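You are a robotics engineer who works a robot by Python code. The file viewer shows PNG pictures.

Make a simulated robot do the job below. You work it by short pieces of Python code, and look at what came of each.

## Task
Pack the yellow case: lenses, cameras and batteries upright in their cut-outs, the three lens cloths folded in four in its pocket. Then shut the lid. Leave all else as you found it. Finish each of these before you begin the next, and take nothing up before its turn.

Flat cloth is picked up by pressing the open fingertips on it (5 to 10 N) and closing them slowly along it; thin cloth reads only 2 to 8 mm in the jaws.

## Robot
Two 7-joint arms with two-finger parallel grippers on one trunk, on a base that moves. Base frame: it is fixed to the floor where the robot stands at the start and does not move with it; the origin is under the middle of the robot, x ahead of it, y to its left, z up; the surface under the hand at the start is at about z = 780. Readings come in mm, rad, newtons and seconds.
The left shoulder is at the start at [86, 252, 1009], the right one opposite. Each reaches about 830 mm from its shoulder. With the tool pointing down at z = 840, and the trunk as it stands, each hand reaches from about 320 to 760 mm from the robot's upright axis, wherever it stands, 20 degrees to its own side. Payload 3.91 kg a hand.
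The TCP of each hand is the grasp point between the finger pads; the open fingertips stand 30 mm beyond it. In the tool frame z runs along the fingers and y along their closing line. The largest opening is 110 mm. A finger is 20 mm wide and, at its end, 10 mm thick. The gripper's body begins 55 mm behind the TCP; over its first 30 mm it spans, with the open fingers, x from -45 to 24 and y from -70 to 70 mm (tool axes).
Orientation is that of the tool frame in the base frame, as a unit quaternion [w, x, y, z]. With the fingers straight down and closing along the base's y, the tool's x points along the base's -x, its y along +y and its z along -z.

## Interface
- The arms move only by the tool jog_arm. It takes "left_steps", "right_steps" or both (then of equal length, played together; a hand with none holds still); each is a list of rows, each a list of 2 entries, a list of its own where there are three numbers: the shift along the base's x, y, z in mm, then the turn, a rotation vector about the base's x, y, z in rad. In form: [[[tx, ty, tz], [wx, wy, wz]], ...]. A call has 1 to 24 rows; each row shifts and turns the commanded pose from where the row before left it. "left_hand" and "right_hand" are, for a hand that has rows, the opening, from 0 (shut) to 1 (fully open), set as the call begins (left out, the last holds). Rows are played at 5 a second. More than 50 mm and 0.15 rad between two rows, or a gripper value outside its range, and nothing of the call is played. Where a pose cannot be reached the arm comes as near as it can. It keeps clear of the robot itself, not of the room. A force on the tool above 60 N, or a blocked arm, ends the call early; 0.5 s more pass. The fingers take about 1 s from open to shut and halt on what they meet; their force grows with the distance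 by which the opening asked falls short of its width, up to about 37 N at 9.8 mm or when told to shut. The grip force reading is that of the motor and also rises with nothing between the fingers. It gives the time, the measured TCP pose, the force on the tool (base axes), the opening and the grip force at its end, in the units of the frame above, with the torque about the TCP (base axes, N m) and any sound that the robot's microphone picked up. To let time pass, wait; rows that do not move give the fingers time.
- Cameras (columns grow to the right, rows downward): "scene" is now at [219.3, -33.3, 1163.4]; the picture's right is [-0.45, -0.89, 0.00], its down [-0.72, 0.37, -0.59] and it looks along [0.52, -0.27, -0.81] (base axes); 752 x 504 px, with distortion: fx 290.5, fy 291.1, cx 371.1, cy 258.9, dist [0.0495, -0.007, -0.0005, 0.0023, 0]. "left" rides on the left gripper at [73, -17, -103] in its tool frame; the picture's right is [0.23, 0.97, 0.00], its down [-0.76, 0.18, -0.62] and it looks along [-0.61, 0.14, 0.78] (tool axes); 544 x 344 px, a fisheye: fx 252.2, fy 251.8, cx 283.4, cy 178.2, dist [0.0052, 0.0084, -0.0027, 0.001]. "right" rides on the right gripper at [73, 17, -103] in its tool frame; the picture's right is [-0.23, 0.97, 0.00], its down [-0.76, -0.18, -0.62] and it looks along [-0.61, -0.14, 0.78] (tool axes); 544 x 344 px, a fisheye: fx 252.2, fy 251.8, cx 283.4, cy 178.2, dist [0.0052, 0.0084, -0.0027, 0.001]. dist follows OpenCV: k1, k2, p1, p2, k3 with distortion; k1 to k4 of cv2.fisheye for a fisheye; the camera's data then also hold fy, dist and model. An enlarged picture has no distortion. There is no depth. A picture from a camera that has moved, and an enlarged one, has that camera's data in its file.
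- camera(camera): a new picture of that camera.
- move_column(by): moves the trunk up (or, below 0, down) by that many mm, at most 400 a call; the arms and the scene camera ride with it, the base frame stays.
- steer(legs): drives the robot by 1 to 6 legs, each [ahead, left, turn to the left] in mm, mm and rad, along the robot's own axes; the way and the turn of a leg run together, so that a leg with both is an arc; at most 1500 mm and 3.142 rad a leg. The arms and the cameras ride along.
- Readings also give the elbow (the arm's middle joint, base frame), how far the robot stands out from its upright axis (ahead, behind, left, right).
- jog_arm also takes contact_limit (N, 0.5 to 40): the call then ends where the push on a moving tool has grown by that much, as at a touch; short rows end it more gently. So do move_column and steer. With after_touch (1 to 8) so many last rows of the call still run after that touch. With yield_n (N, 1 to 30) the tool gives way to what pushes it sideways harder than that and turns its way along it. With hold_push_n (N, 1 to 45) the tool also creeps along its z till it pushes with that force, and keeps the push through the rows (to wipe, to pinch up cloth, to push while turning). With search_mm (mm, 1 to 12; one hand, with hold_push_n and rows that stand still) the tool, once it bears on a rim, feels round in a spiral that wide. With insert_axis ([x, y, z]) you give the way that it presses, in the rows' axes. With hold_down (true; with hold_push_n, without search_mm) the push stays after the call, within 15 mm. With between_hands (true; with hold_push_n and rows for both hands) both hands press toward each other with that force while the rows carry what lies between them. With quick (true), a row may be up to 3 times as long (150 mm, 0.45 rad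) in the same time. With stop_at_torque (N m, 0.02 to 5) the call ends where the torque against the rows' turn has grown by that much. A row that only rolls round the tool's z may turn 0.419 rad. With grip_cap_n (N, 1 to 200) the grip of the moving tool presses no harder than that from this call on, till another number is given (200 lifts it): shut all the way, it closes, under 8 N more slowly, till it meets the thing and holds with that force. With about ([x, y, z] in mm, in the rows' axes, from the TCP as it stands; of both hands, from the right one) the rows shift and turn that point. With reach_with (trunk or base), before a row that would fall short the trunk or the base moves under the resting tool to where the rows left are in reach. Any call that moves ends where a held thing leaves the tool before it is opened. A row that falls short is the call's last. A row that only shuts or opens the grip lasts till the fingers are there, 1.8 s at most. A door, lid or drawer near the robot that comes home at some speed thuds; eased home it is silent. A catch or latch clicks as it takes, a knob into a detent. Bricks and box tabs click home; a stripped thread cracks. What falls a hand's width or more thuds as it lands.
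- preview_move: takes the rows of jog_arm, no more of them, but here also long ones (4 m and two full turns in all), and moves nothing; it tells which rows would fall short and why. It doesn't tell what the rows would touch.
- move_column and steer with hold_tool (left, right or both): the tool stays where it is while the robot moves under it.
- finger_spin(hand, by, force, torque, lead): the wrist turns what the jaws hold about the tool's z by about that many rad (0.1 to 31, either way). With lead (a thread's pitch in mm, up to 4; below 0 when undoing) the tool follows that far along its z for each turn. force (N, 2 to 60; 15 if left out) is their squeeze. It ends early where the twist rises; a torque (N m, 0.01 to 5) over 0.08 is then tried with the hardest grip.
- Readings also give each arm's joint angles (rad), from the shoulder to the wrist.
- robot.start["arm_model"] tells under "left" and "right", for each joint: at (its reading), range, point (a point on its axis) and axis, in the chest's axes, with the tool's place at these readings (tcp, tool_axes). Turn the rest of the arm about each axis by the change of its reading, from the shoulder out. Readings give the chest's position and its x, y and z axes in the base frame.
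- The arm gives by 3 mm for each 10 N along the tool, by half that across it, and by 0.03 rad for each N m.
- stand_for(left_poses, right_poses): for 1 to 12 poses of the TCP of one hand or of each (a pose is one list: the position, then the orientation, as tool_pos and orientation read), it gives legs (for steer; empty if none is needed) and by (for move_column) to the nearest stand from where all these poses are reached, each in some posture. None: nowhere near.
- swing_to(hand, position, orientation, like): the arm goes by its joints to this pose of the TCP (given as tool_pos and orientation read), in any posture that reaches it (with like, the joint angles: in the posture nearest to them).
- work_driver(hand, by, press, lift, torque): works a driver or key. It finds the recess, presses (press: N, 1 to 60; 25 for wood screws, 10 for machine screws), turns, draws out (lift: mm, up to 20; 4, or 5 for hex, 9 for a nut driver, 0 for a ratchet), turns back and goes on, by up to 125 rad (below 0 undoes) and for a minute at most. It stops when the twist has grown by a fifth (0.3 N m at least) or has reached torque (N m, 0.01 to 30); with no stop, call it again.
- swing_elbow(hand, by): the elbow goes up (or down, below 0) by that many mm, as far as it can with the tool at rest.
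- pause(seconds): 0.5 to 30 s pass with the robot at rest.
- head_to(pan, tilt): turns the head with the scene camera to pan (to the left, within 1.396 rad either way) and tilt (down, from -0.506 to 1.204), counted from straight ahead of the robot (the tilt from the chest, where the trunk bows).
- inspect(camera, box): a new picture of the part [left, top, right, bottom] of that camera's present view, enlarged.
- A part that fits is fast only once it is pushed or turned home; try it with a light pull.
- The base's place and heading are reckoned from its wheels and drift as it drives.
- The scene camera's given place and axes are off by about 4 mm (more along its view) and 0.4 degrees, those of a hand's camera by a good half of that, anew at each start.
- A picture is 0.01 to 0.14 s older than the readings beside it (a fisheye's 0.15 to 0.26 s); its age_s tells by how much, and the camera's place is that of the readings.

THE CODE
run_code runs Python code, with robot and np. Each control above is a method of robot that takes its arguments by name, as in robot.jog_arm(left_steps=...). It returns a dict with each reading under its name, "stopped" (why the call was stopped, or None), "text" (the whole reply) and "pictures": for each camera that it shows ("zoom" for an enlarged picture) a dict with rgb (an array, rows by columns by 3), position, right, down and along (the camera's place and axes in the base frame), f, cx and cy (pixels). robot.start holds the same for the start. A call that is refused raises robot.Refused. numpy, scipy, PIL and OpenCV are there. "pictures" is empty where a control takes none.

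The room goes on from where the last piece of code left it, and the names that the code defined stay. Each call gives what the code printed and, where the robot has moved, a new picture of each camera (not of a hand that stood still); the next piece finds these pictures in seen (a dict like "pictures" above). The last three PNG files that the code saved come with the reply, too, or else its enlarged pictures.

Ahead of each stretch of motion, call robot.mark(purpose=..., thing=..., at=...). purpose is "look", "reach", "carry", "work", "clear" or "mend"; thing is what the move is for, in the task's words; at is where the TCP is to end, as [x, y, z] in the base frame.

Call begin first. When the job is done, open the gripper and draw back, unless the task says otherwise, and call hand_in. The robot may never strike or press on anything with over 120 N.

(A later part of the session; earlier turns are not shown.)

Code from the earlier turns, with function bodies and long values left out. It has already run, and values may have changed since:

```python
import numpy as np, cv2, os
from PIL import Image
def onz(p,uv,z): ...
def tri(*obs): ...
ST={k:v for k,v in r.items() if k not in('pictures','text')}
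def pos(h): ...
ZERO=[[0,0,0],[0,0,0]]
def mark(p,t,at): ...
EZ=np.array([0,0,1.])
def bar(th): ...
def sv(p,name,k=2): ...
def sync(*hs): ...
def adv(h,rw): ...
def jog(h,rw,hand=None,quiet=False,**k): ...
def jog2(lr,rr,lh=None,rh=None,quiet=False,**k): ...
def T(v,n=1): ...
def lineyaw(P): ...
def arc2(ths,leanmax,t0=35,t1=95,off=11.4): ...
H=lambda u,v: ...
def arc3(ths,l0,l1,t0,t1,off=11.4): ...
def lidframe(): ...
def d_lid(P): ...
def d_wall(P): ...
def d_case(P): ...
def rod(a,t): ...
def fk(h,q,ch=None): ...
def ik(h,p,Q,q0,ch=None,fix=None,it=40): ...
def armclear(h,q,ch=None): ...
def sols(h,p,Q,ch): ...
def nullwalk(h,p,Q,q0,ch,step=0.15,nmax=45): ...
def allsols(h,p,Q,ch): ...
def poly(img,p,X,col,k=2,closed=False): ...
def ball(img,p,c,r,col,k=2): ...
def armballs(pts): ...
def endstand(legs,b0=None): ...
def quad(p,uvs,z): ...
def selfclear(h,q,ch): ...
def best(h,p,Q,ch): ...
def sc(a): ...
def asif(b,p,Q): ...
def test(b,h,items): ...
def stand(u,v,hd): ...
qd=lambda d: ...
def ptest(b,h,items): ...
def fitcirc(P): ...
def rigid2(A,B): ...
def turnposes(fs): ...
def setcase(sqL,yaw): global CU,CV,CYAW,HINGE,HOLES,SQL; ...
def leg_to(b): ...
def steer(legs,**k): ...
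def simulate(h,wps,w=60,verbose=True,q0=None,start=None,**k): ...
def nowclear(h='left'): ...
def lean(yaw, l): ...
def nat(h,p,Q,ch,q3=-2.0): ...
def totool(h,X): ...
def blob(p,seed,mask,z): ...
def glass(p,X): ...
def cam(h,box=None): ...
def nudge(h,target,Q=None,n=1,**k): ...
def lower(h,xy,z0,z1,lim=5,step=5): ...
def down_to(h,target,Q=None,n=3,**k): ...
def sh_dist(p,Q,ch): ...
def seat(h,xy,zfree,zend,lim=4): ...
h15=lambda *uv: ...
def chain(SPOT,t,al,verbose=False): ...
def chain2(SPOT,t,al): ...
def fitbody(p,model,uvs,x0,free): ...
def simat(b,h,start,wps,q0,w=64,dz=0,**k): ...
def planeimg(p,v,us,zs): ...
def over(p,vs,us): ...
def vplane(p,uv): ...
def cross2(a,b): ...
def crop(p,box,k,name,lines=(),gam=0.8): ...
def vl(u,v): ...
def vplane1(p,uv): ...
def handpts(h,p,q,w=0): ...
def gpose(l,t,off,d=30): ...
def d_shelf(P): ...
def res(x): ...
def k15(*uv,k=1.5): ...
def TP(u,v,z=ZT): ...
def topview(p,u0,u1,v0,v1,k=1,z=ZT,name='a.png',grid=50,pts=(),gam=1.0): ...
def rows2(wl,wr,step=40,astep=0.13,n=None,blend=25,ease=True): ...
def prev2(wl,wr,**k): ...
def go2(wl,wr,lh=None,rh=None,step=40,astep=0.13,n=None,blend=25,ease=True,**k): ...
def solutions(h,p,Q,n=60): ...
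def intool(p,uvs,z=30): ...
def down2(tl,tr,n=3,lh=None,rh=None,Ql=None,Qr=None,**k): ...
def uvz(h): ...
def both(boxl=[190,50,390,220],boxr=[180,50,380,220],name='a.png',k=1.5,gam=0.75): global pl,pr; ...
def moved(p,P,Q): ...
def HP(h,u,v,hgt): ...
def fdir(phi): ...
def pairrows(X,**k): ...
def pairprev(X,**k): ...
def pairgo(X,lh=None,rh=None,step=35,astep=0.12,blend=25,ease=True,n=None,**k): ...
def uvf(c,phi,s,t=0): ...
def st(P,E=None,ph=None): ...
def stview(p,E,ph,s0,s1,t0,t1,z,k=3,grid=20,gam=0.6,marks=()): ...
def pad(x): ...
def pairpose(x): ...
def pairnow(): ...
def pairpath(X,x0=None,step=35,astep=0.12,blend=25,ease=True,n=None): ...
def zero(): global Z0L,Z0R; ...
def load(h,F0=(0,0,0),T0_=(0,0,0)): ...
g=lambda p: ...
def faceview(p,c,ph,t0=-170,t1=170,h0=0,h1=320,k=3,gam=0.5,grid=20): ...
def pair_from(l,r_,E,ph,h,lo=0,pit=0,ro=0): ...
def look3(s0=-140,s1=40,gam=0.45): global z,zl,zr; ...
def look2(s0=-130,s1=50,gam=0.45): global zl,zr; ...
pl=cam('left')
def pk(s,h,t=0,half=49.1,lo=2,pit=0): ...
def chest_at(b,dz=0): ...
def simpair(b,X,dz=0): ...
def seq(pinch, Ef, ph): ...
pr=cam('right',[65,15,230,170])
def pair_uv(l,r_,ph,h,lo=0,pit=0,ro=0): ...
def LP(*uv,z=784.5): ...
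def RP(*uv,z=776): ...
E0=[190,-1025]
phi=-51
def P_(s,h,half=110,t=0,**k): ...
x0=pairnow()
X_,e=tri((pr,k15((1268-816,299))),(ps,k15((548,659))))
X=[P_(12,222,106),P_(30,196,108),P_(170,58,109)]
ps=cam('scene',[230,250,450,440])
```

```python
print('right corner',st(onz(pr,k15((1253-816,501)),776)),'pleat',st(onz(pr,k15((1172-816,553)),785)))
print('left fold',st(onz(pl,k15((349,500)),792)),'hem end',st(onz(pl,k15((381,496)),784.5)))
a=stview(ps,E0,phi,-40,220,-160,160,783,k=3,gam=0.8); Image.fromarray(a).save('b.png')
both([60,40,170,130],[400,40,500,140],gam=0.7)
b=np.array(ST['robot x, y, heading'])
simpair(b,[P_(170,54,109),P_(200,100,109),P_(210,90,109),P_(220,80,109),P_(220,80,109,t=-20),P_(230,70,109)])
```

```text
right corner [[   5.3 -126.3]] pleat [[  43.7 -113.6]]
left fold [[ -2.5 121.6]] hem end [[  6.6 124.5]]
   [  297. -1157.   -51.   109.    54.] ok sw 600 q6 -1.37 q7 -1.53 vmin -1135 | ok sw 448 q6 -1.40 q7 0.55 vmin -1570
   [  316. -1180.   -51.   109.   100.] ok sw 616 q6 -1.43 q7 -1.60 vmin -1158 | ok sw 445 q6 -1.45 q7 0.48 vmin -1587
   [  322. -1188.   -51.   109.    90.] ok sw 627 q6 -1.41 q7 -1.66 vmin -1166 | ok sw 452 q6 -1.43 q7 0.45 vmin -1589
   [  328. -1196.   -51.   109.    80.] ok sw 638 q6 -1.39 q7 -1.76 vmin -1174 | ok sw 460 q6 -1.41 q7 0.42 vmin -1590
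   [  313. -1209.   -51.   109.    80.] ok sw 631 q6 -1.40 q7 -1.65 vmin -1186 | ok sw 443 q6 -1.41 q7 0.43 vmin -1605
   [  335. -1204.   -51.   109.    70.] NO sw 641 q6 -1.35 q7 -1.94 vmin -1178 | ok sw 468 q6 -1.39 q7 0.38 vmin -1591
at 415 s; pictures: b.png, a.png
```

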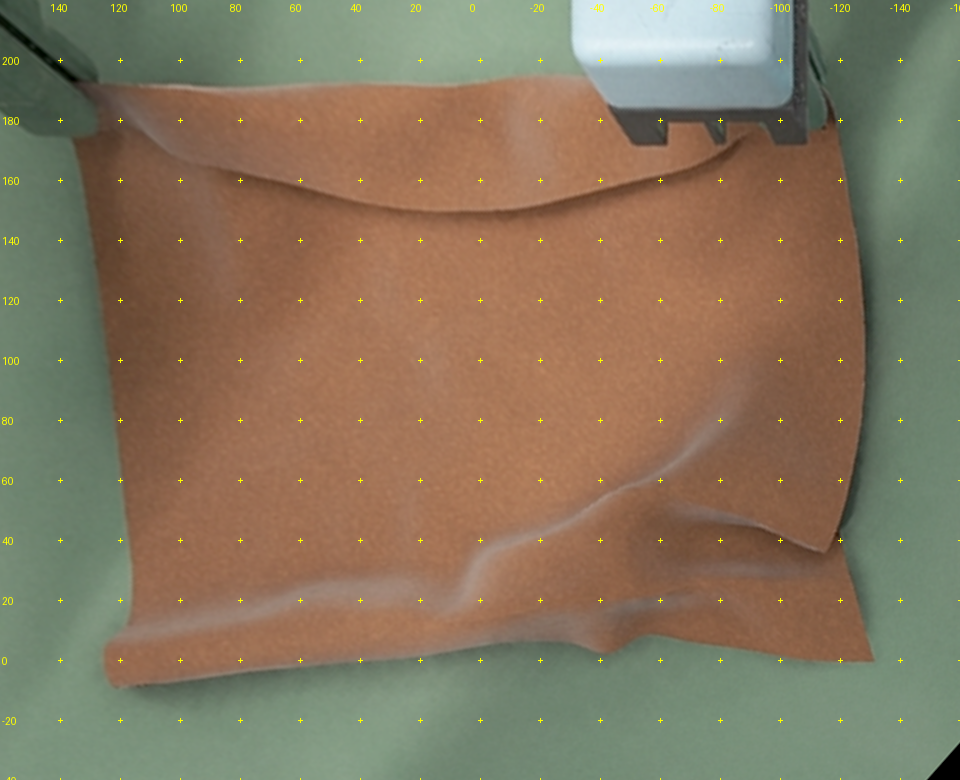

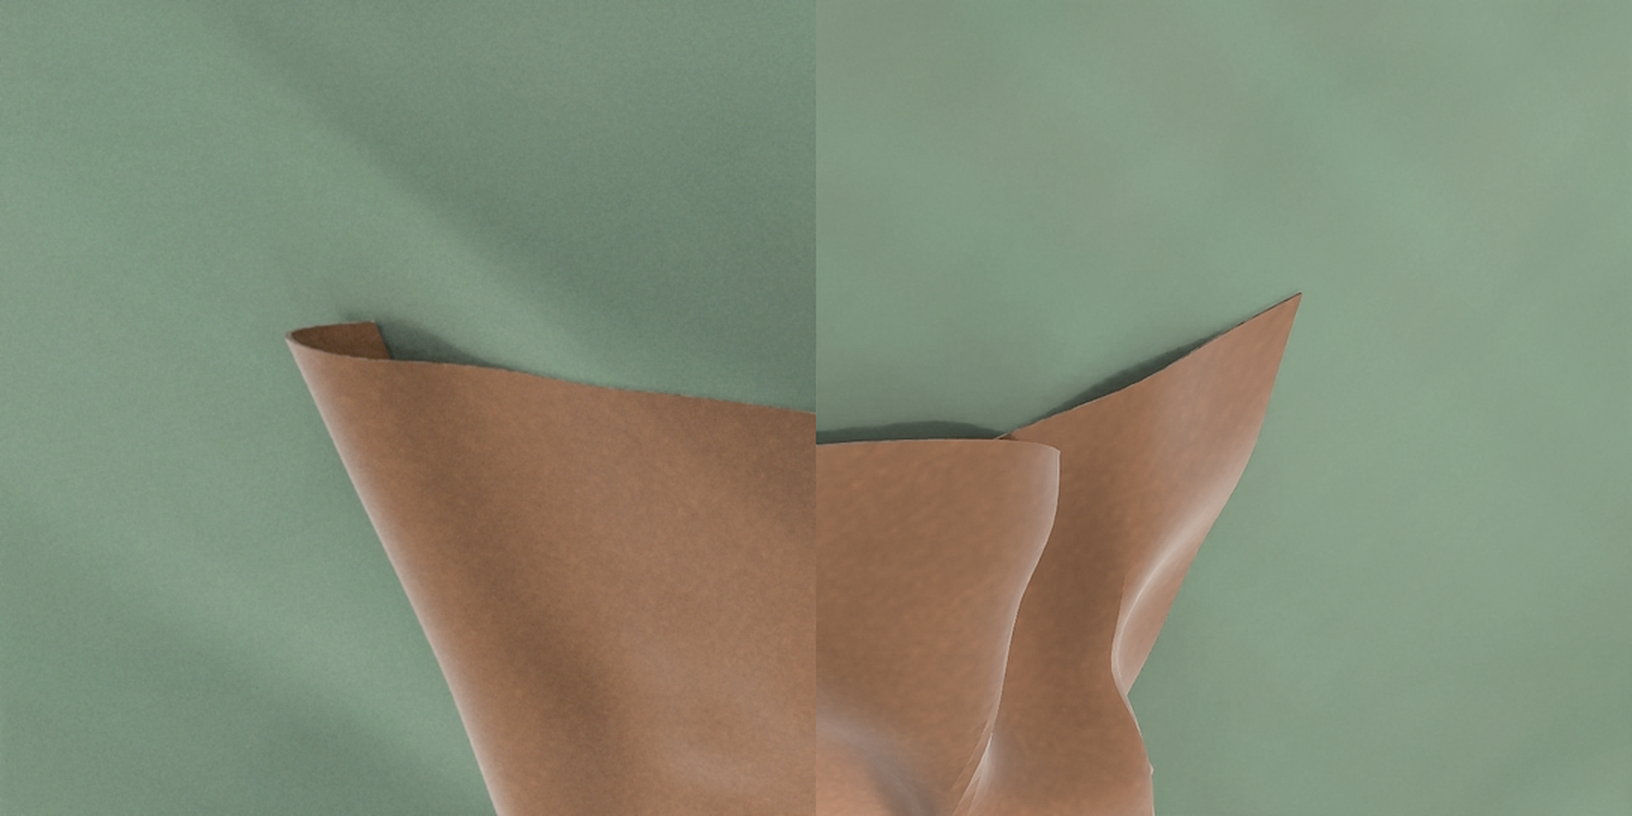

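```python
X=[P_(195,66,110),P_(207,90,110)]
pairprev(X,step=15)
mark('work','orange lens cloth: draw it flat',pairpose(X[-1])[0][0])
r=pairgo(X,step=15,blend=8)
ps=cam('scene',[260,250,460,430]); a=stview(ps,E0,phi,-20,240,-160,160,783,k=3,gam=0.8); Image.fromarray(a).save('b.png')
both([50,30,260,200],[330,30,520,200],gam=0.7)
```

```text
5 rows: every row is in reach
t 416.0 stopped: None
left [  479.4 -1038.9   898.8] z [ 0.003  0.005 -1.   ] yaw -151.4 F [-0.5, 1.0, 0.5] T [-0.13, -0.06, 0.02] w 2.0 g 21.7 q [1.658, -0.058, -1.56, 0.654, 1.414, -1.415, -1.644] elb [288.9, -801.9, 1142.1]
right [  287.  -1146.2   889.2] z [-0.005  0.003 -1.   ] yaw 28.7 F [-0.2, 0.3, -0.3] T [-0.03, -0.03, 0.03] w 2.0 g 23.0 q [1.613, 0.564, -1.634, 1.768, 1.314, -1.417, 0.456] elb [90.1, -1378.0, 1134.0]
  > left joints allow a turn about the tool's z of: [1.222, -4.712]
  > right joints allow a turn about the tool's z of: [2.618, -3.491]
pair [  319.9 -1185.5   -51.1   110.3    85.8    -0.2     0.2     1.1    -2.      0.1]
at 416 s; pictures: scene, right, left, b.png, a.png
```

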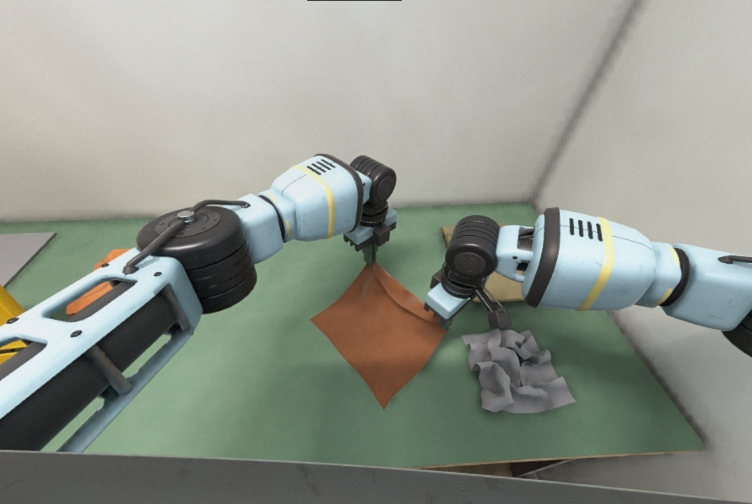

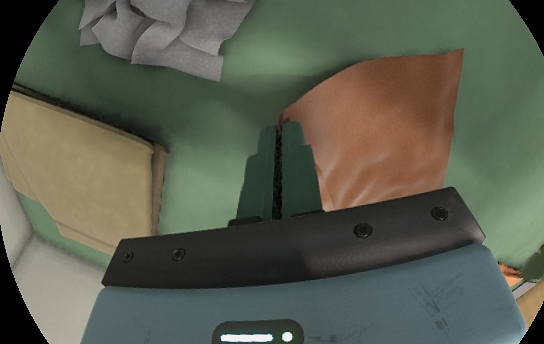

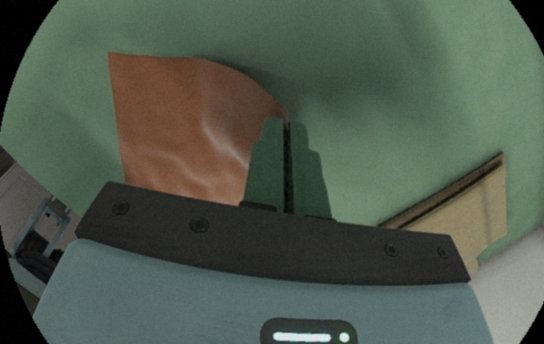

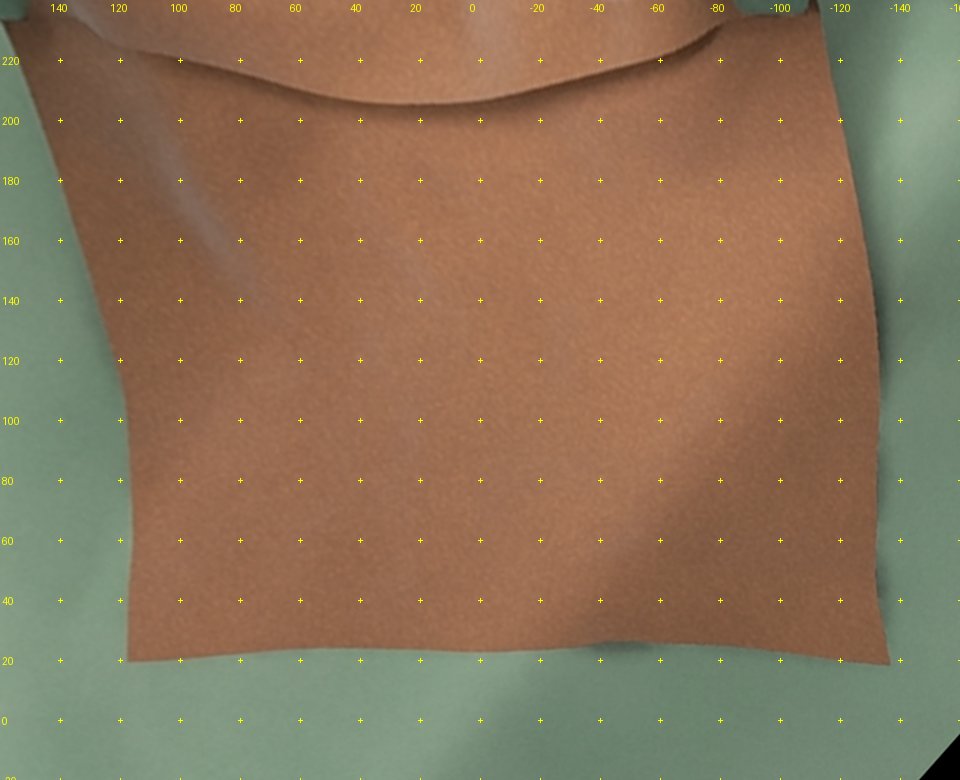

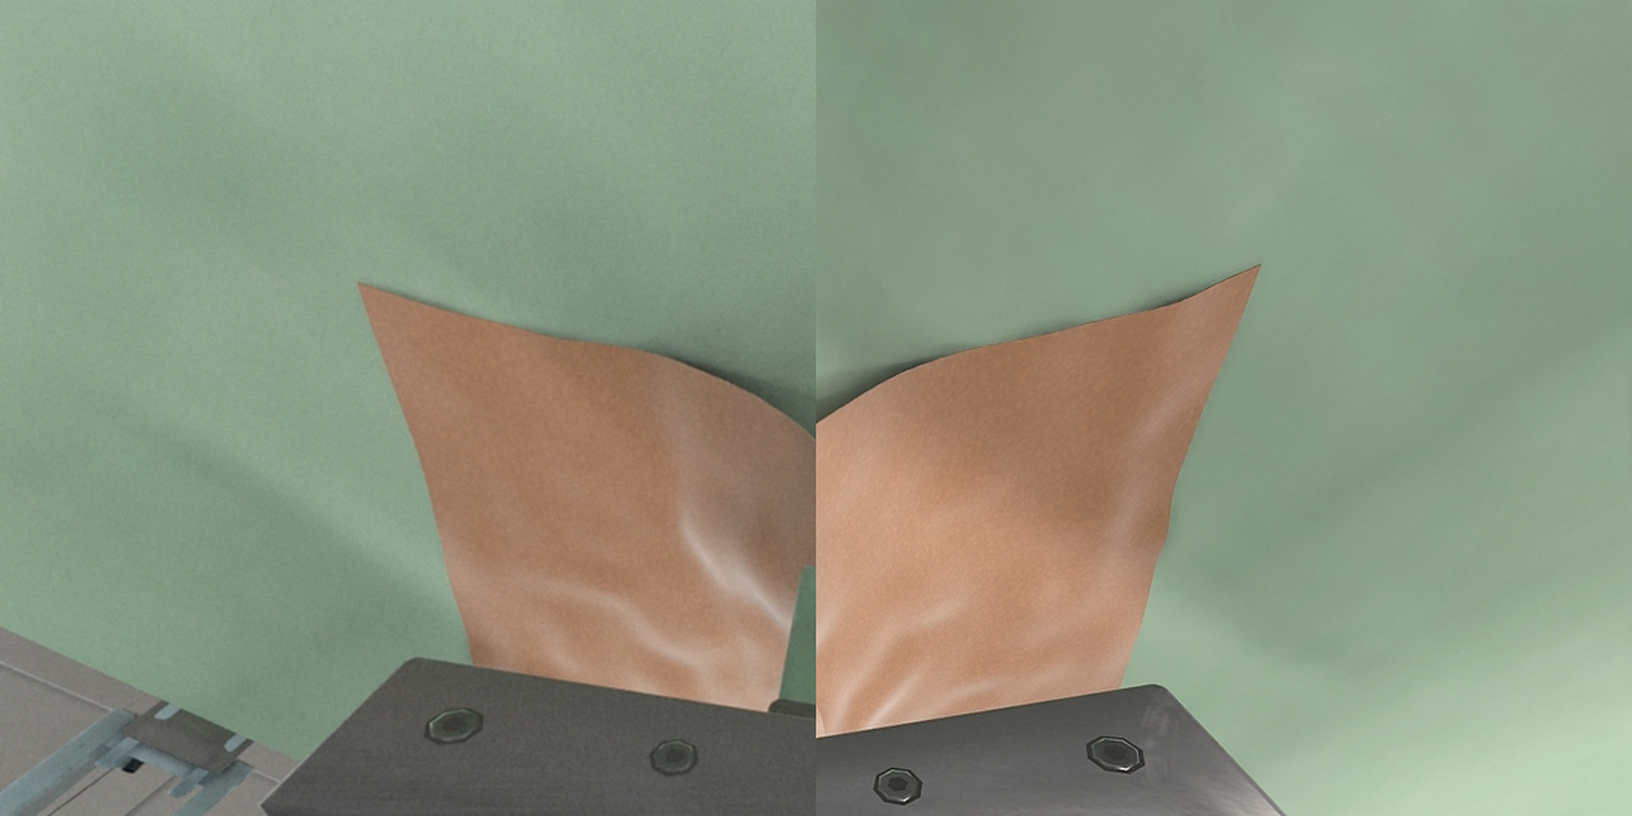

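```python
cl=st(onz(pl,k15((358,283)),784.5))[0]; cr=st(onz(pr,k15((1260-816,265)),776))[0]
print(cl,cr,st(onz(pl,k15((540,334)),784.5)),st(onz(pr,k15((1080-816,325)),776)),st(onz(pl,k15((440,530)),784.5)),st(onz(pr,k15((1170-816,500)),776)))
sync()
tc=(cl[1]+cr[1])/2
def PE(d,h,half=110,pit=0): return pair_from((cl[0]+d,tc+half),(cr[0]+d,tc-half),E0,phi,h,0,pit)
X=[PE(150,66),PE(115,62),PE(80,50),PE(54,32)]
pairprev(X,step=22)
mark('work','orange lens cloth: first fold',pairpose(X[-1])[0][0])
r=pairgo(X,step=22,blend=12)
ps=cam('scene',[260,250,460,430]); sv(ps,'b.png',k=1.3)
both([160,40,420,220],[150,40,410,220],gam=0.7)
```

```text
[ 29.9 124.3] [  24.8 -131.5] [[ 86.7 122.2]] [[  77.2 -127.1]] [[34.7 34.2]] [[ 32.2 -54.3]]
8 rows: every row is in reach
t 418.3 stopped: None
left [ 418.1 -934.7  844.8] z [-0.001  0.004 -1.   ] yaw -151.3 F [-0.1, 0.5, 0.7] T [-0.07, -0.02, 0.02] w 2.0 g 21.7 q [1.581, 0.384, -1.66, 1.37, 1.335, -1.328, -1.339] elb [311.9, -657.0, 1117.0]
right [  222.2 -1035.4   836.3] z [ 0.003  0.005 -1.   ] yaw 28.7 F [0.1, -0.2, 0.0] T [0.03, 0.01, 0.03] w 2.0 g 22.8 q [1.477, 0.363, -1.71, 1.878, 1.119, -1.422, 0.799] elb [114.1, -1319.9, 1082.9]
  > left joints allow a turn about the tool's z of: [1.571, -5.061]
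  > right joints allow a turn about the tool's z of: [2.793, -3.84]
pair [  238.7 -1091.    -51.    110.     32.3     0.1     0.2    -0.      5.8     0.2]
at 418 s; pictures: scene, right, left, b.png, a.png
```

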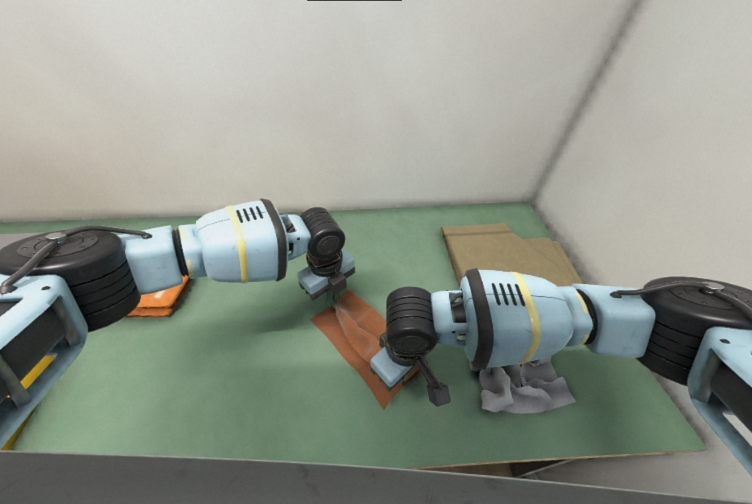

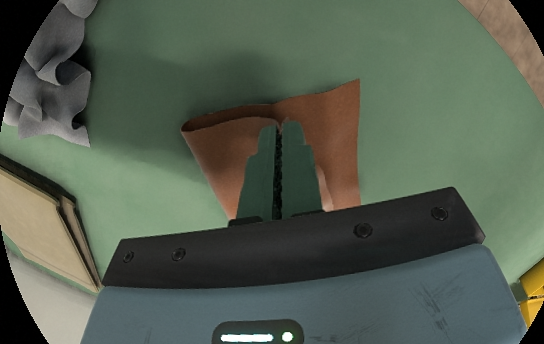

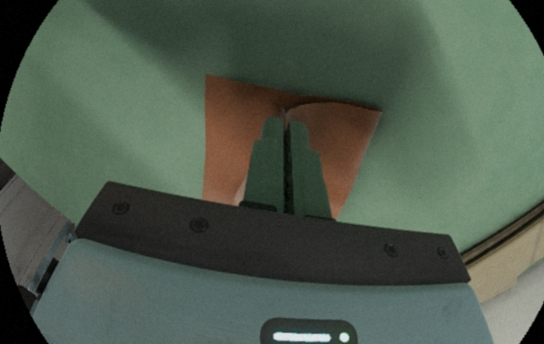

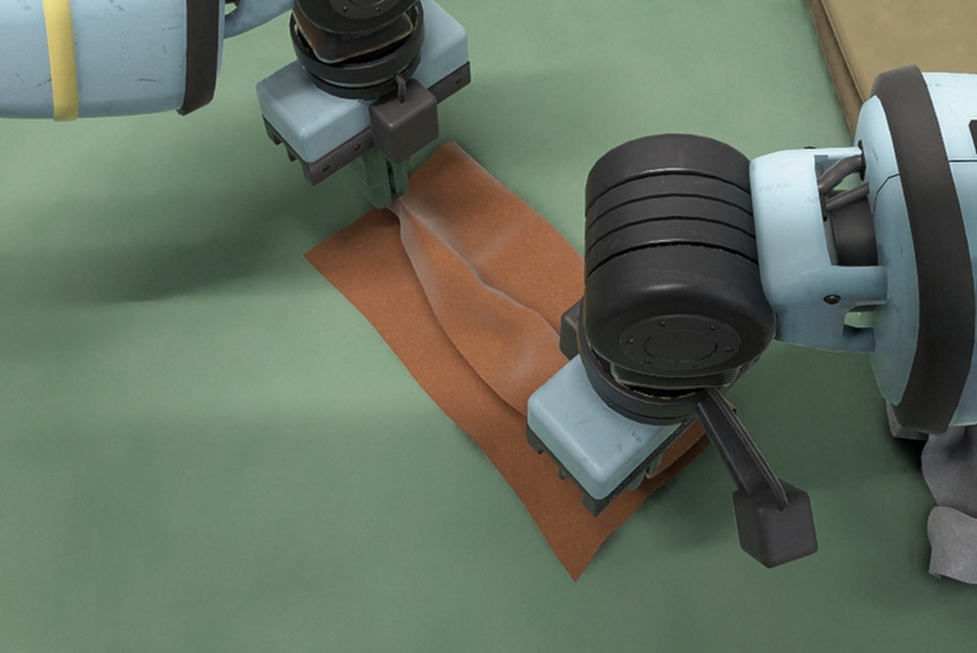

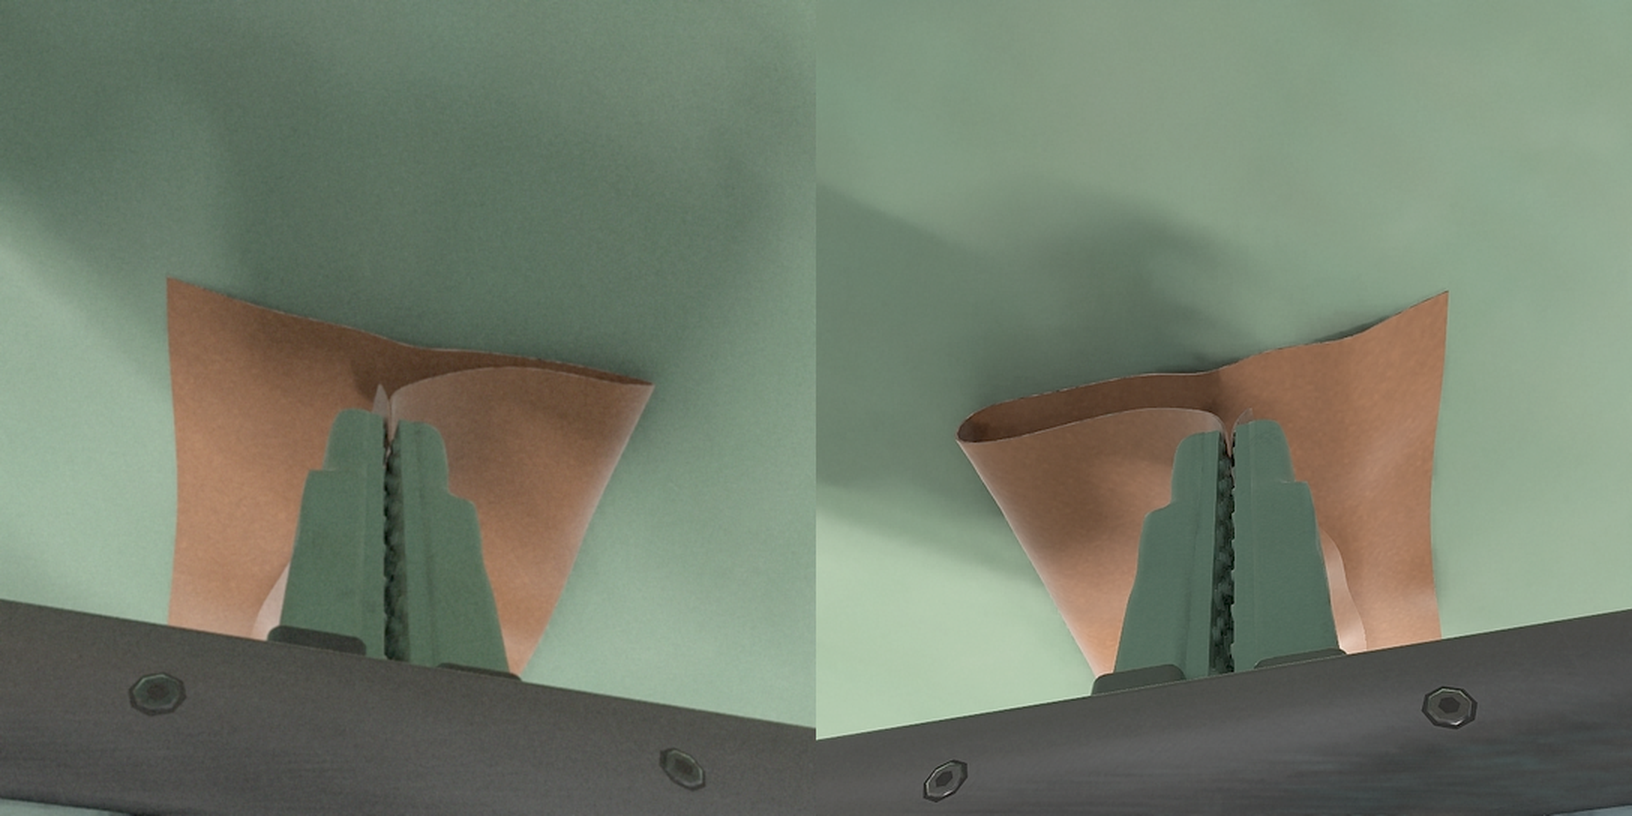

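```python
print('left corner',st(onz(pl,k15((167,279)),784.5)),'fold',st(onz(pl,k15((654,384)),788)),'side',st(onz(pl,k15((440,349)),784.5)))
print('right corner',st(onz(pr,k15((1448-816,292)),776)),'fold',st(onz(pr,k15((957-816,438)),782)),'side',st(onz(pr,k15((1160-816,374)),776)))
print(st(pos('left')),st(pos('right')))
```

```text
left corner [[ 27.3 123.9]] fold [[151.7 127.5]] side [[ 95.8 122.5]]
right corner [[  22.6 -132.1]] fold [[ 154.3 -126.1]] side [[  96.8 -128.4]]
[[ 84.9 106.3]] [[  79.2 -113.9]]
at 418 s; pictures: none, as the robot has not moved
```

```python
cl=np.array([27.3,123.5]); cr=np.array([22.6,-130]); tc=-3
X=[PE(44,15,112),PE(47,6,112.5)]
mark('work','orange lens cloth: first fold',pairpose(X[-1])[0][0])
r=pairgo(X,step=10,blend=4,quiet=True)
ZL=(np.array(ST['left_wrist_force']),np.array(ST['left_ft_torque'])); ZR=(np.array(ST['right_wrist_force']),np.array(ST['right_ft_torque']))
print(ZL,ZR)
both([160,40,420,220],[150,40,410,220],gam=0.7)
```

```text
pair [  232.9 -1083.1   -51.1   112.4     5.9     0.2     0.2    -0.4     4.7     0.1]
(array([0. , 0.5, 0.9]), array([-0.08,  0.  ,  0.02])) (array([ 0. , -0.2,  0.2]), array([0.02, 0.01, 0.04]))
at 420 s; pictures: scene, right, left, a.png
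```

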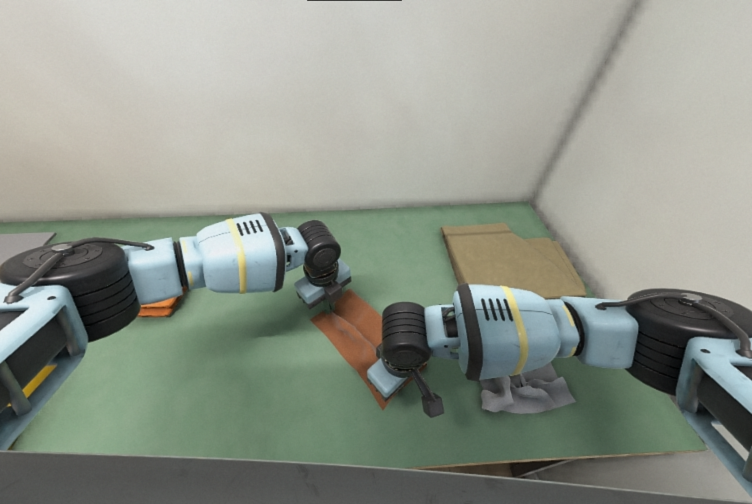

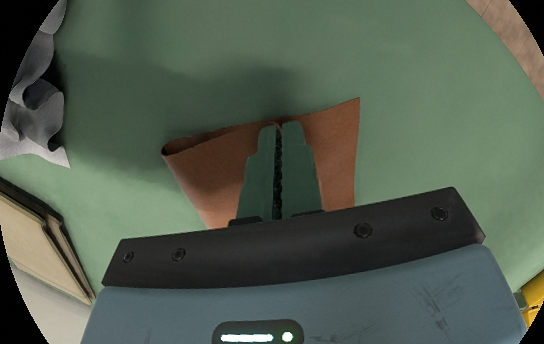

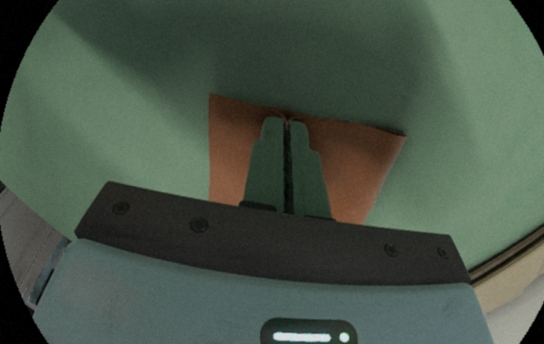

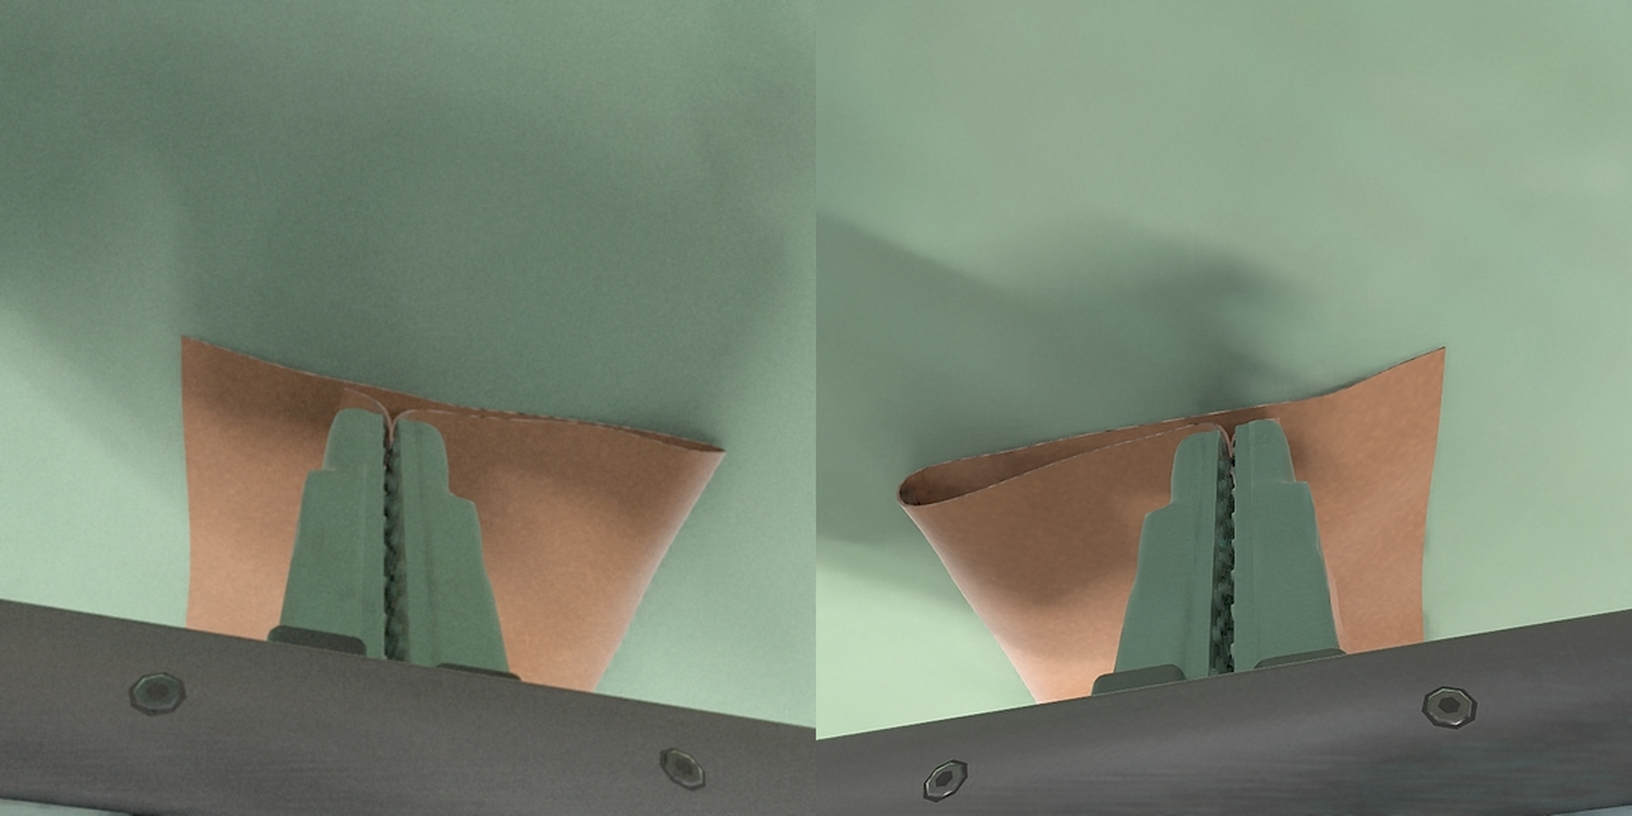

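```python
mark('work','orange lens cloth: smooth the edge',pos('left')-fdir(phi)*17-EZ*5)
r=jog2([ZERO]*4,[ZERO]*4,hold_push_n=5,quiet=True)
load('left',*ZL); load('right',*ZR)
rows=T(-fdir(phi)*17,2)+[ZERO]
r=jog2(rows,rows,lh=37/110,rh=37/110,hold_push_n=5)
load('left',*ZL); load('right',*ZR)
both([160,40,420,220],[150,40,410,220],gam=0.7)
```

```text
left push -0.1 centre of load in tool x,y -493.1 -121.5 uvz [  322.  -1014.4   813.9] w 2.0 g 21.6
right push 5.3 centre of load in tool x,y -1.9 0.6 uvz [  144.4 -1152.3   806.2] w 2.0 g 22.6
t 422.1 stopped: None
left [ 407.9 -910.   812. ] z [-0.001  0.004 -1.   ] yaw -151.3 F [0.1, 0.7, 0.5] T [-0.1, 0.02, 0.0] w 37.0 g 0.1 q [1.522, 0.44, -1.679, 1.414, 1.283, -1.276, -1.332] elb [305.0, -637.0, 1101.1]
right [  209.1 -1013.3   806.3] z [ 0.005  0.003 -1.   ] yaw 28.7 F [1.1, -2.0, 4.9] T [0.01, 0.0, 0.01] w 36.8 g 0.0 q [1.41, 0.307, -1.744, 1.84, 1.045, -1.401, 0.841] elb [114.1, -1300.9, 1060.9]
  > left joints allow a turn about the tool's z of: [1.571, -5.236]
  > right joints allow a turn about the tool's z of: [3.142, -4.014]
left push -0.4 centre of load in tool x,y 81.3 -29.3 uvz [  311.6 -1001.6   812. ] w 37.0 g 0.1
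right push 4.7 centre of load in tool x,y -0.0 10.5 uvz [  134.5 -1138.8   806.3] w 36.8 g 0.0
at 422 s; pictures: scene, right, left, a.png
```

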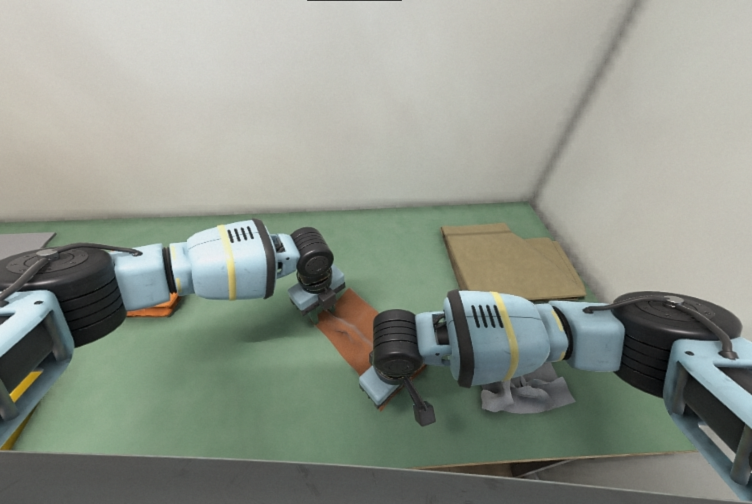

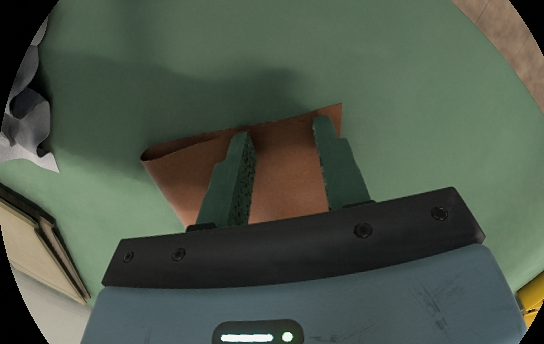

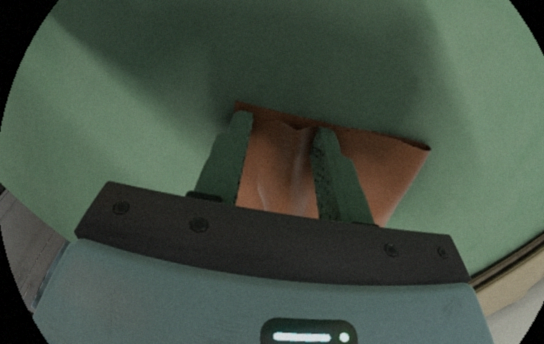

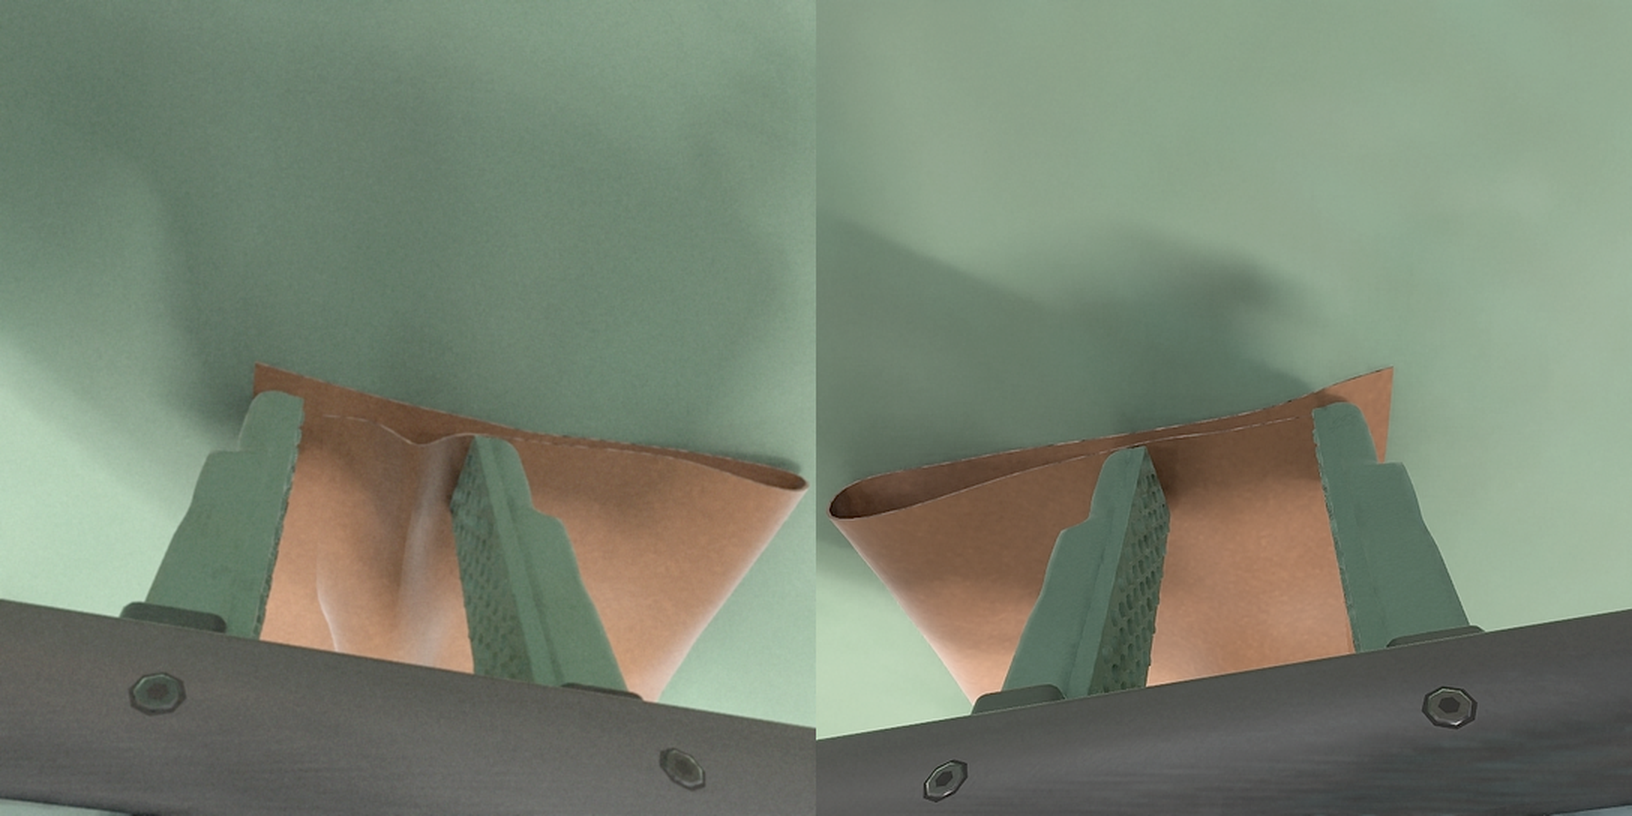

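```python
both([210,85,350,175],[225,85,365,175],gam=0.7)
ps=cam('scene',[280,270,440,420]); sv(ps,'b.png',k=1.5)
```

```text
at 422 s; pictures: a.png, b.png
```

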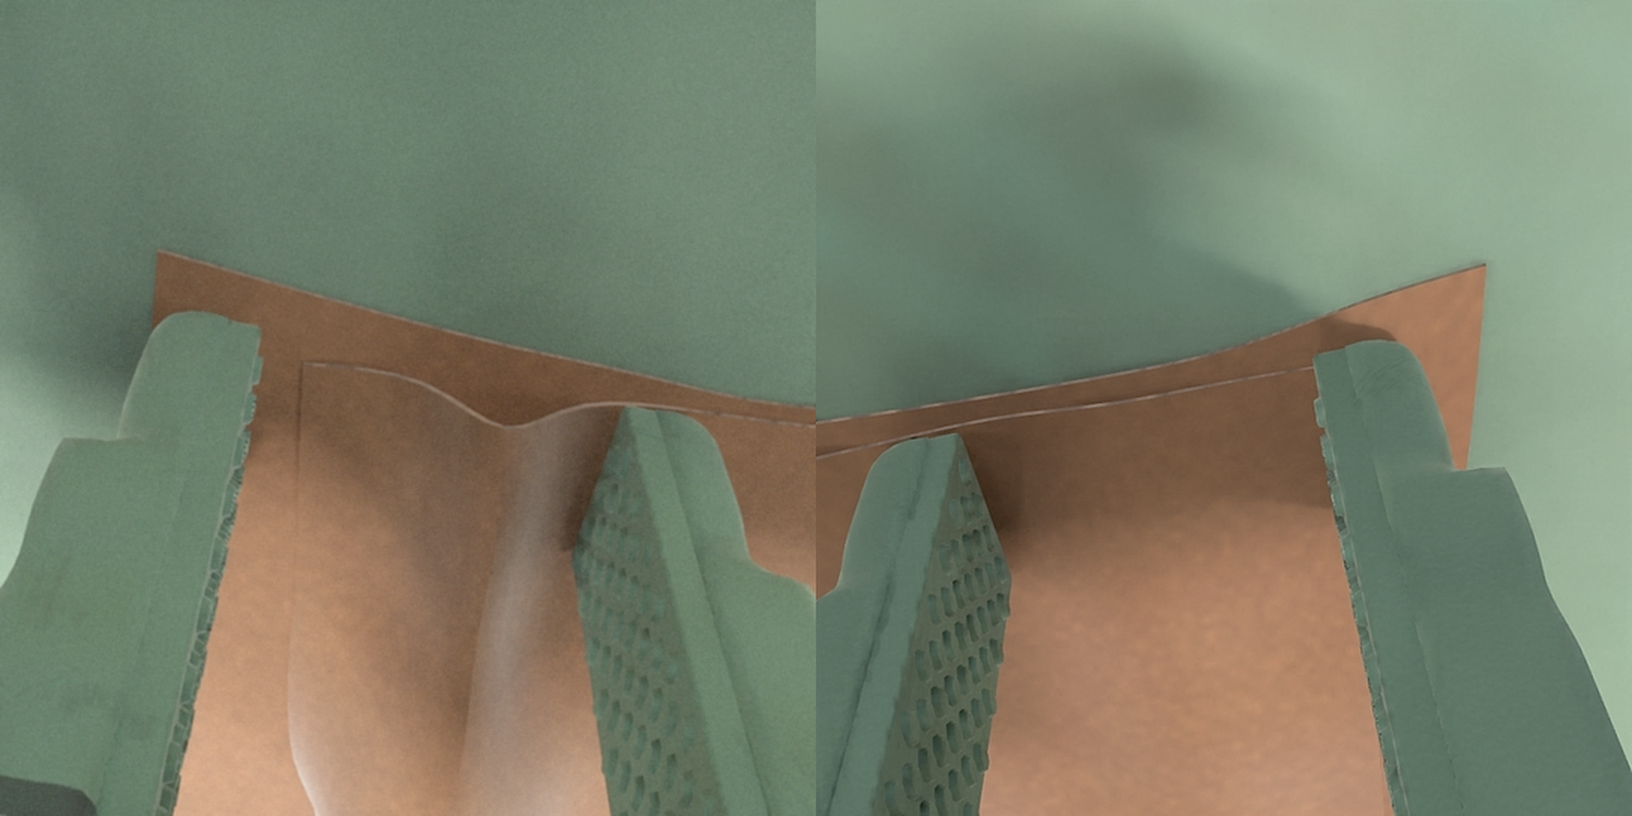

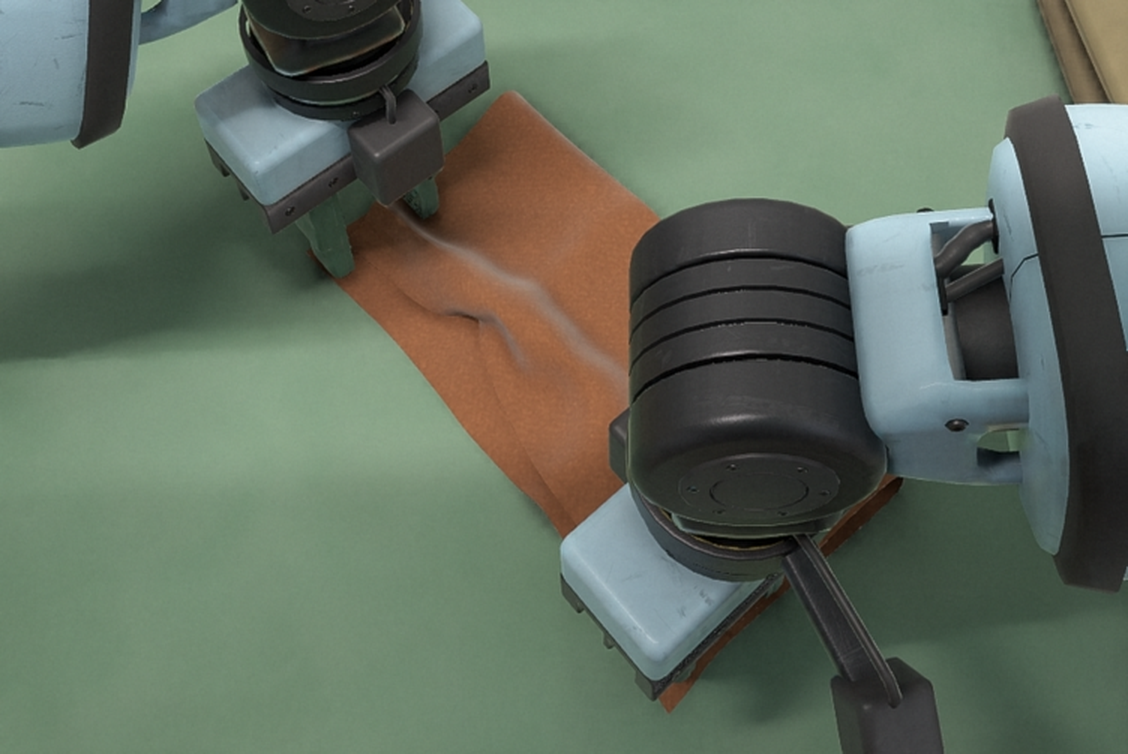

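```python
ph2=phi+90
x0=pairnow()
Cc=uvf(E0,phi,93,-4)
X=[[x0[0],x0[1],x0[2],x0[3],35,0,0,0,x0[8]],[*uvf(E0,phi,75,-4),phi+40,85,70],[*Cc,ph2,52,50,5,0,0,0,-5]]
pairprev(X,step=40,astep=0.14)
mark('reach','orange lens cloth: its middle line',pairpose(X[-1])[0][0])
# fingers stay as they are till clear of the cloth
r=pairgo(X[:1],step=20,quiet=True)
r=pairgo(X[1:],lh=50/110,rh=50/110,step=40,astep=0.14)
ps=cam('scene',[290,280,440,420]); sv(ps,'b.png',k=1.5)
both([120,20,450,220],[120,20,450,220],gam=0.7)
```

```text
14 rows: every row is in reach
pair [  222.6 -1069.5   -51.    112.6    34.3    -0.3     0.2     2.4     4.9    -0.2]
t 426.2 stopped: None
left [ 297.6 -944.7  861.9] z [ 0.084 -0.152 -0.985] yaw -61.3 F [0.0, 0.4, 0.5] T [-0.05, 0.01, 0.0] w 50.0 g 0.0 q [1.384, 0.515, -1.51, 1.927, 1.002, -1.405, 0.618] elb [288.1, -608.0, 1070.1]
right [  349.  -1039.7   852.2] z [-0.    -0.004 -1.   ] yaw 119.0 F [-0.1, -0.1, -0.2] T [0.02, -0.01, 0.01] w 50.0 g 0.2 q [1.627, 0.171, -1.742, 1.367, 1.363, -1.321, -1.107] elb [157.9, -1266.1, 1125.1]
  > left joints allow a turn about the tool's z of: [3.142, -3.316]
  > right joints allow a turn about the tool's z of: [4.189, -1.92]
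pair [  244.7 -1099.7    39.     51.5    49.      4.9     0.      1.7     0.6    -5.1]
at 426 s; pictures: scene, right, left, b.png, a.png
```

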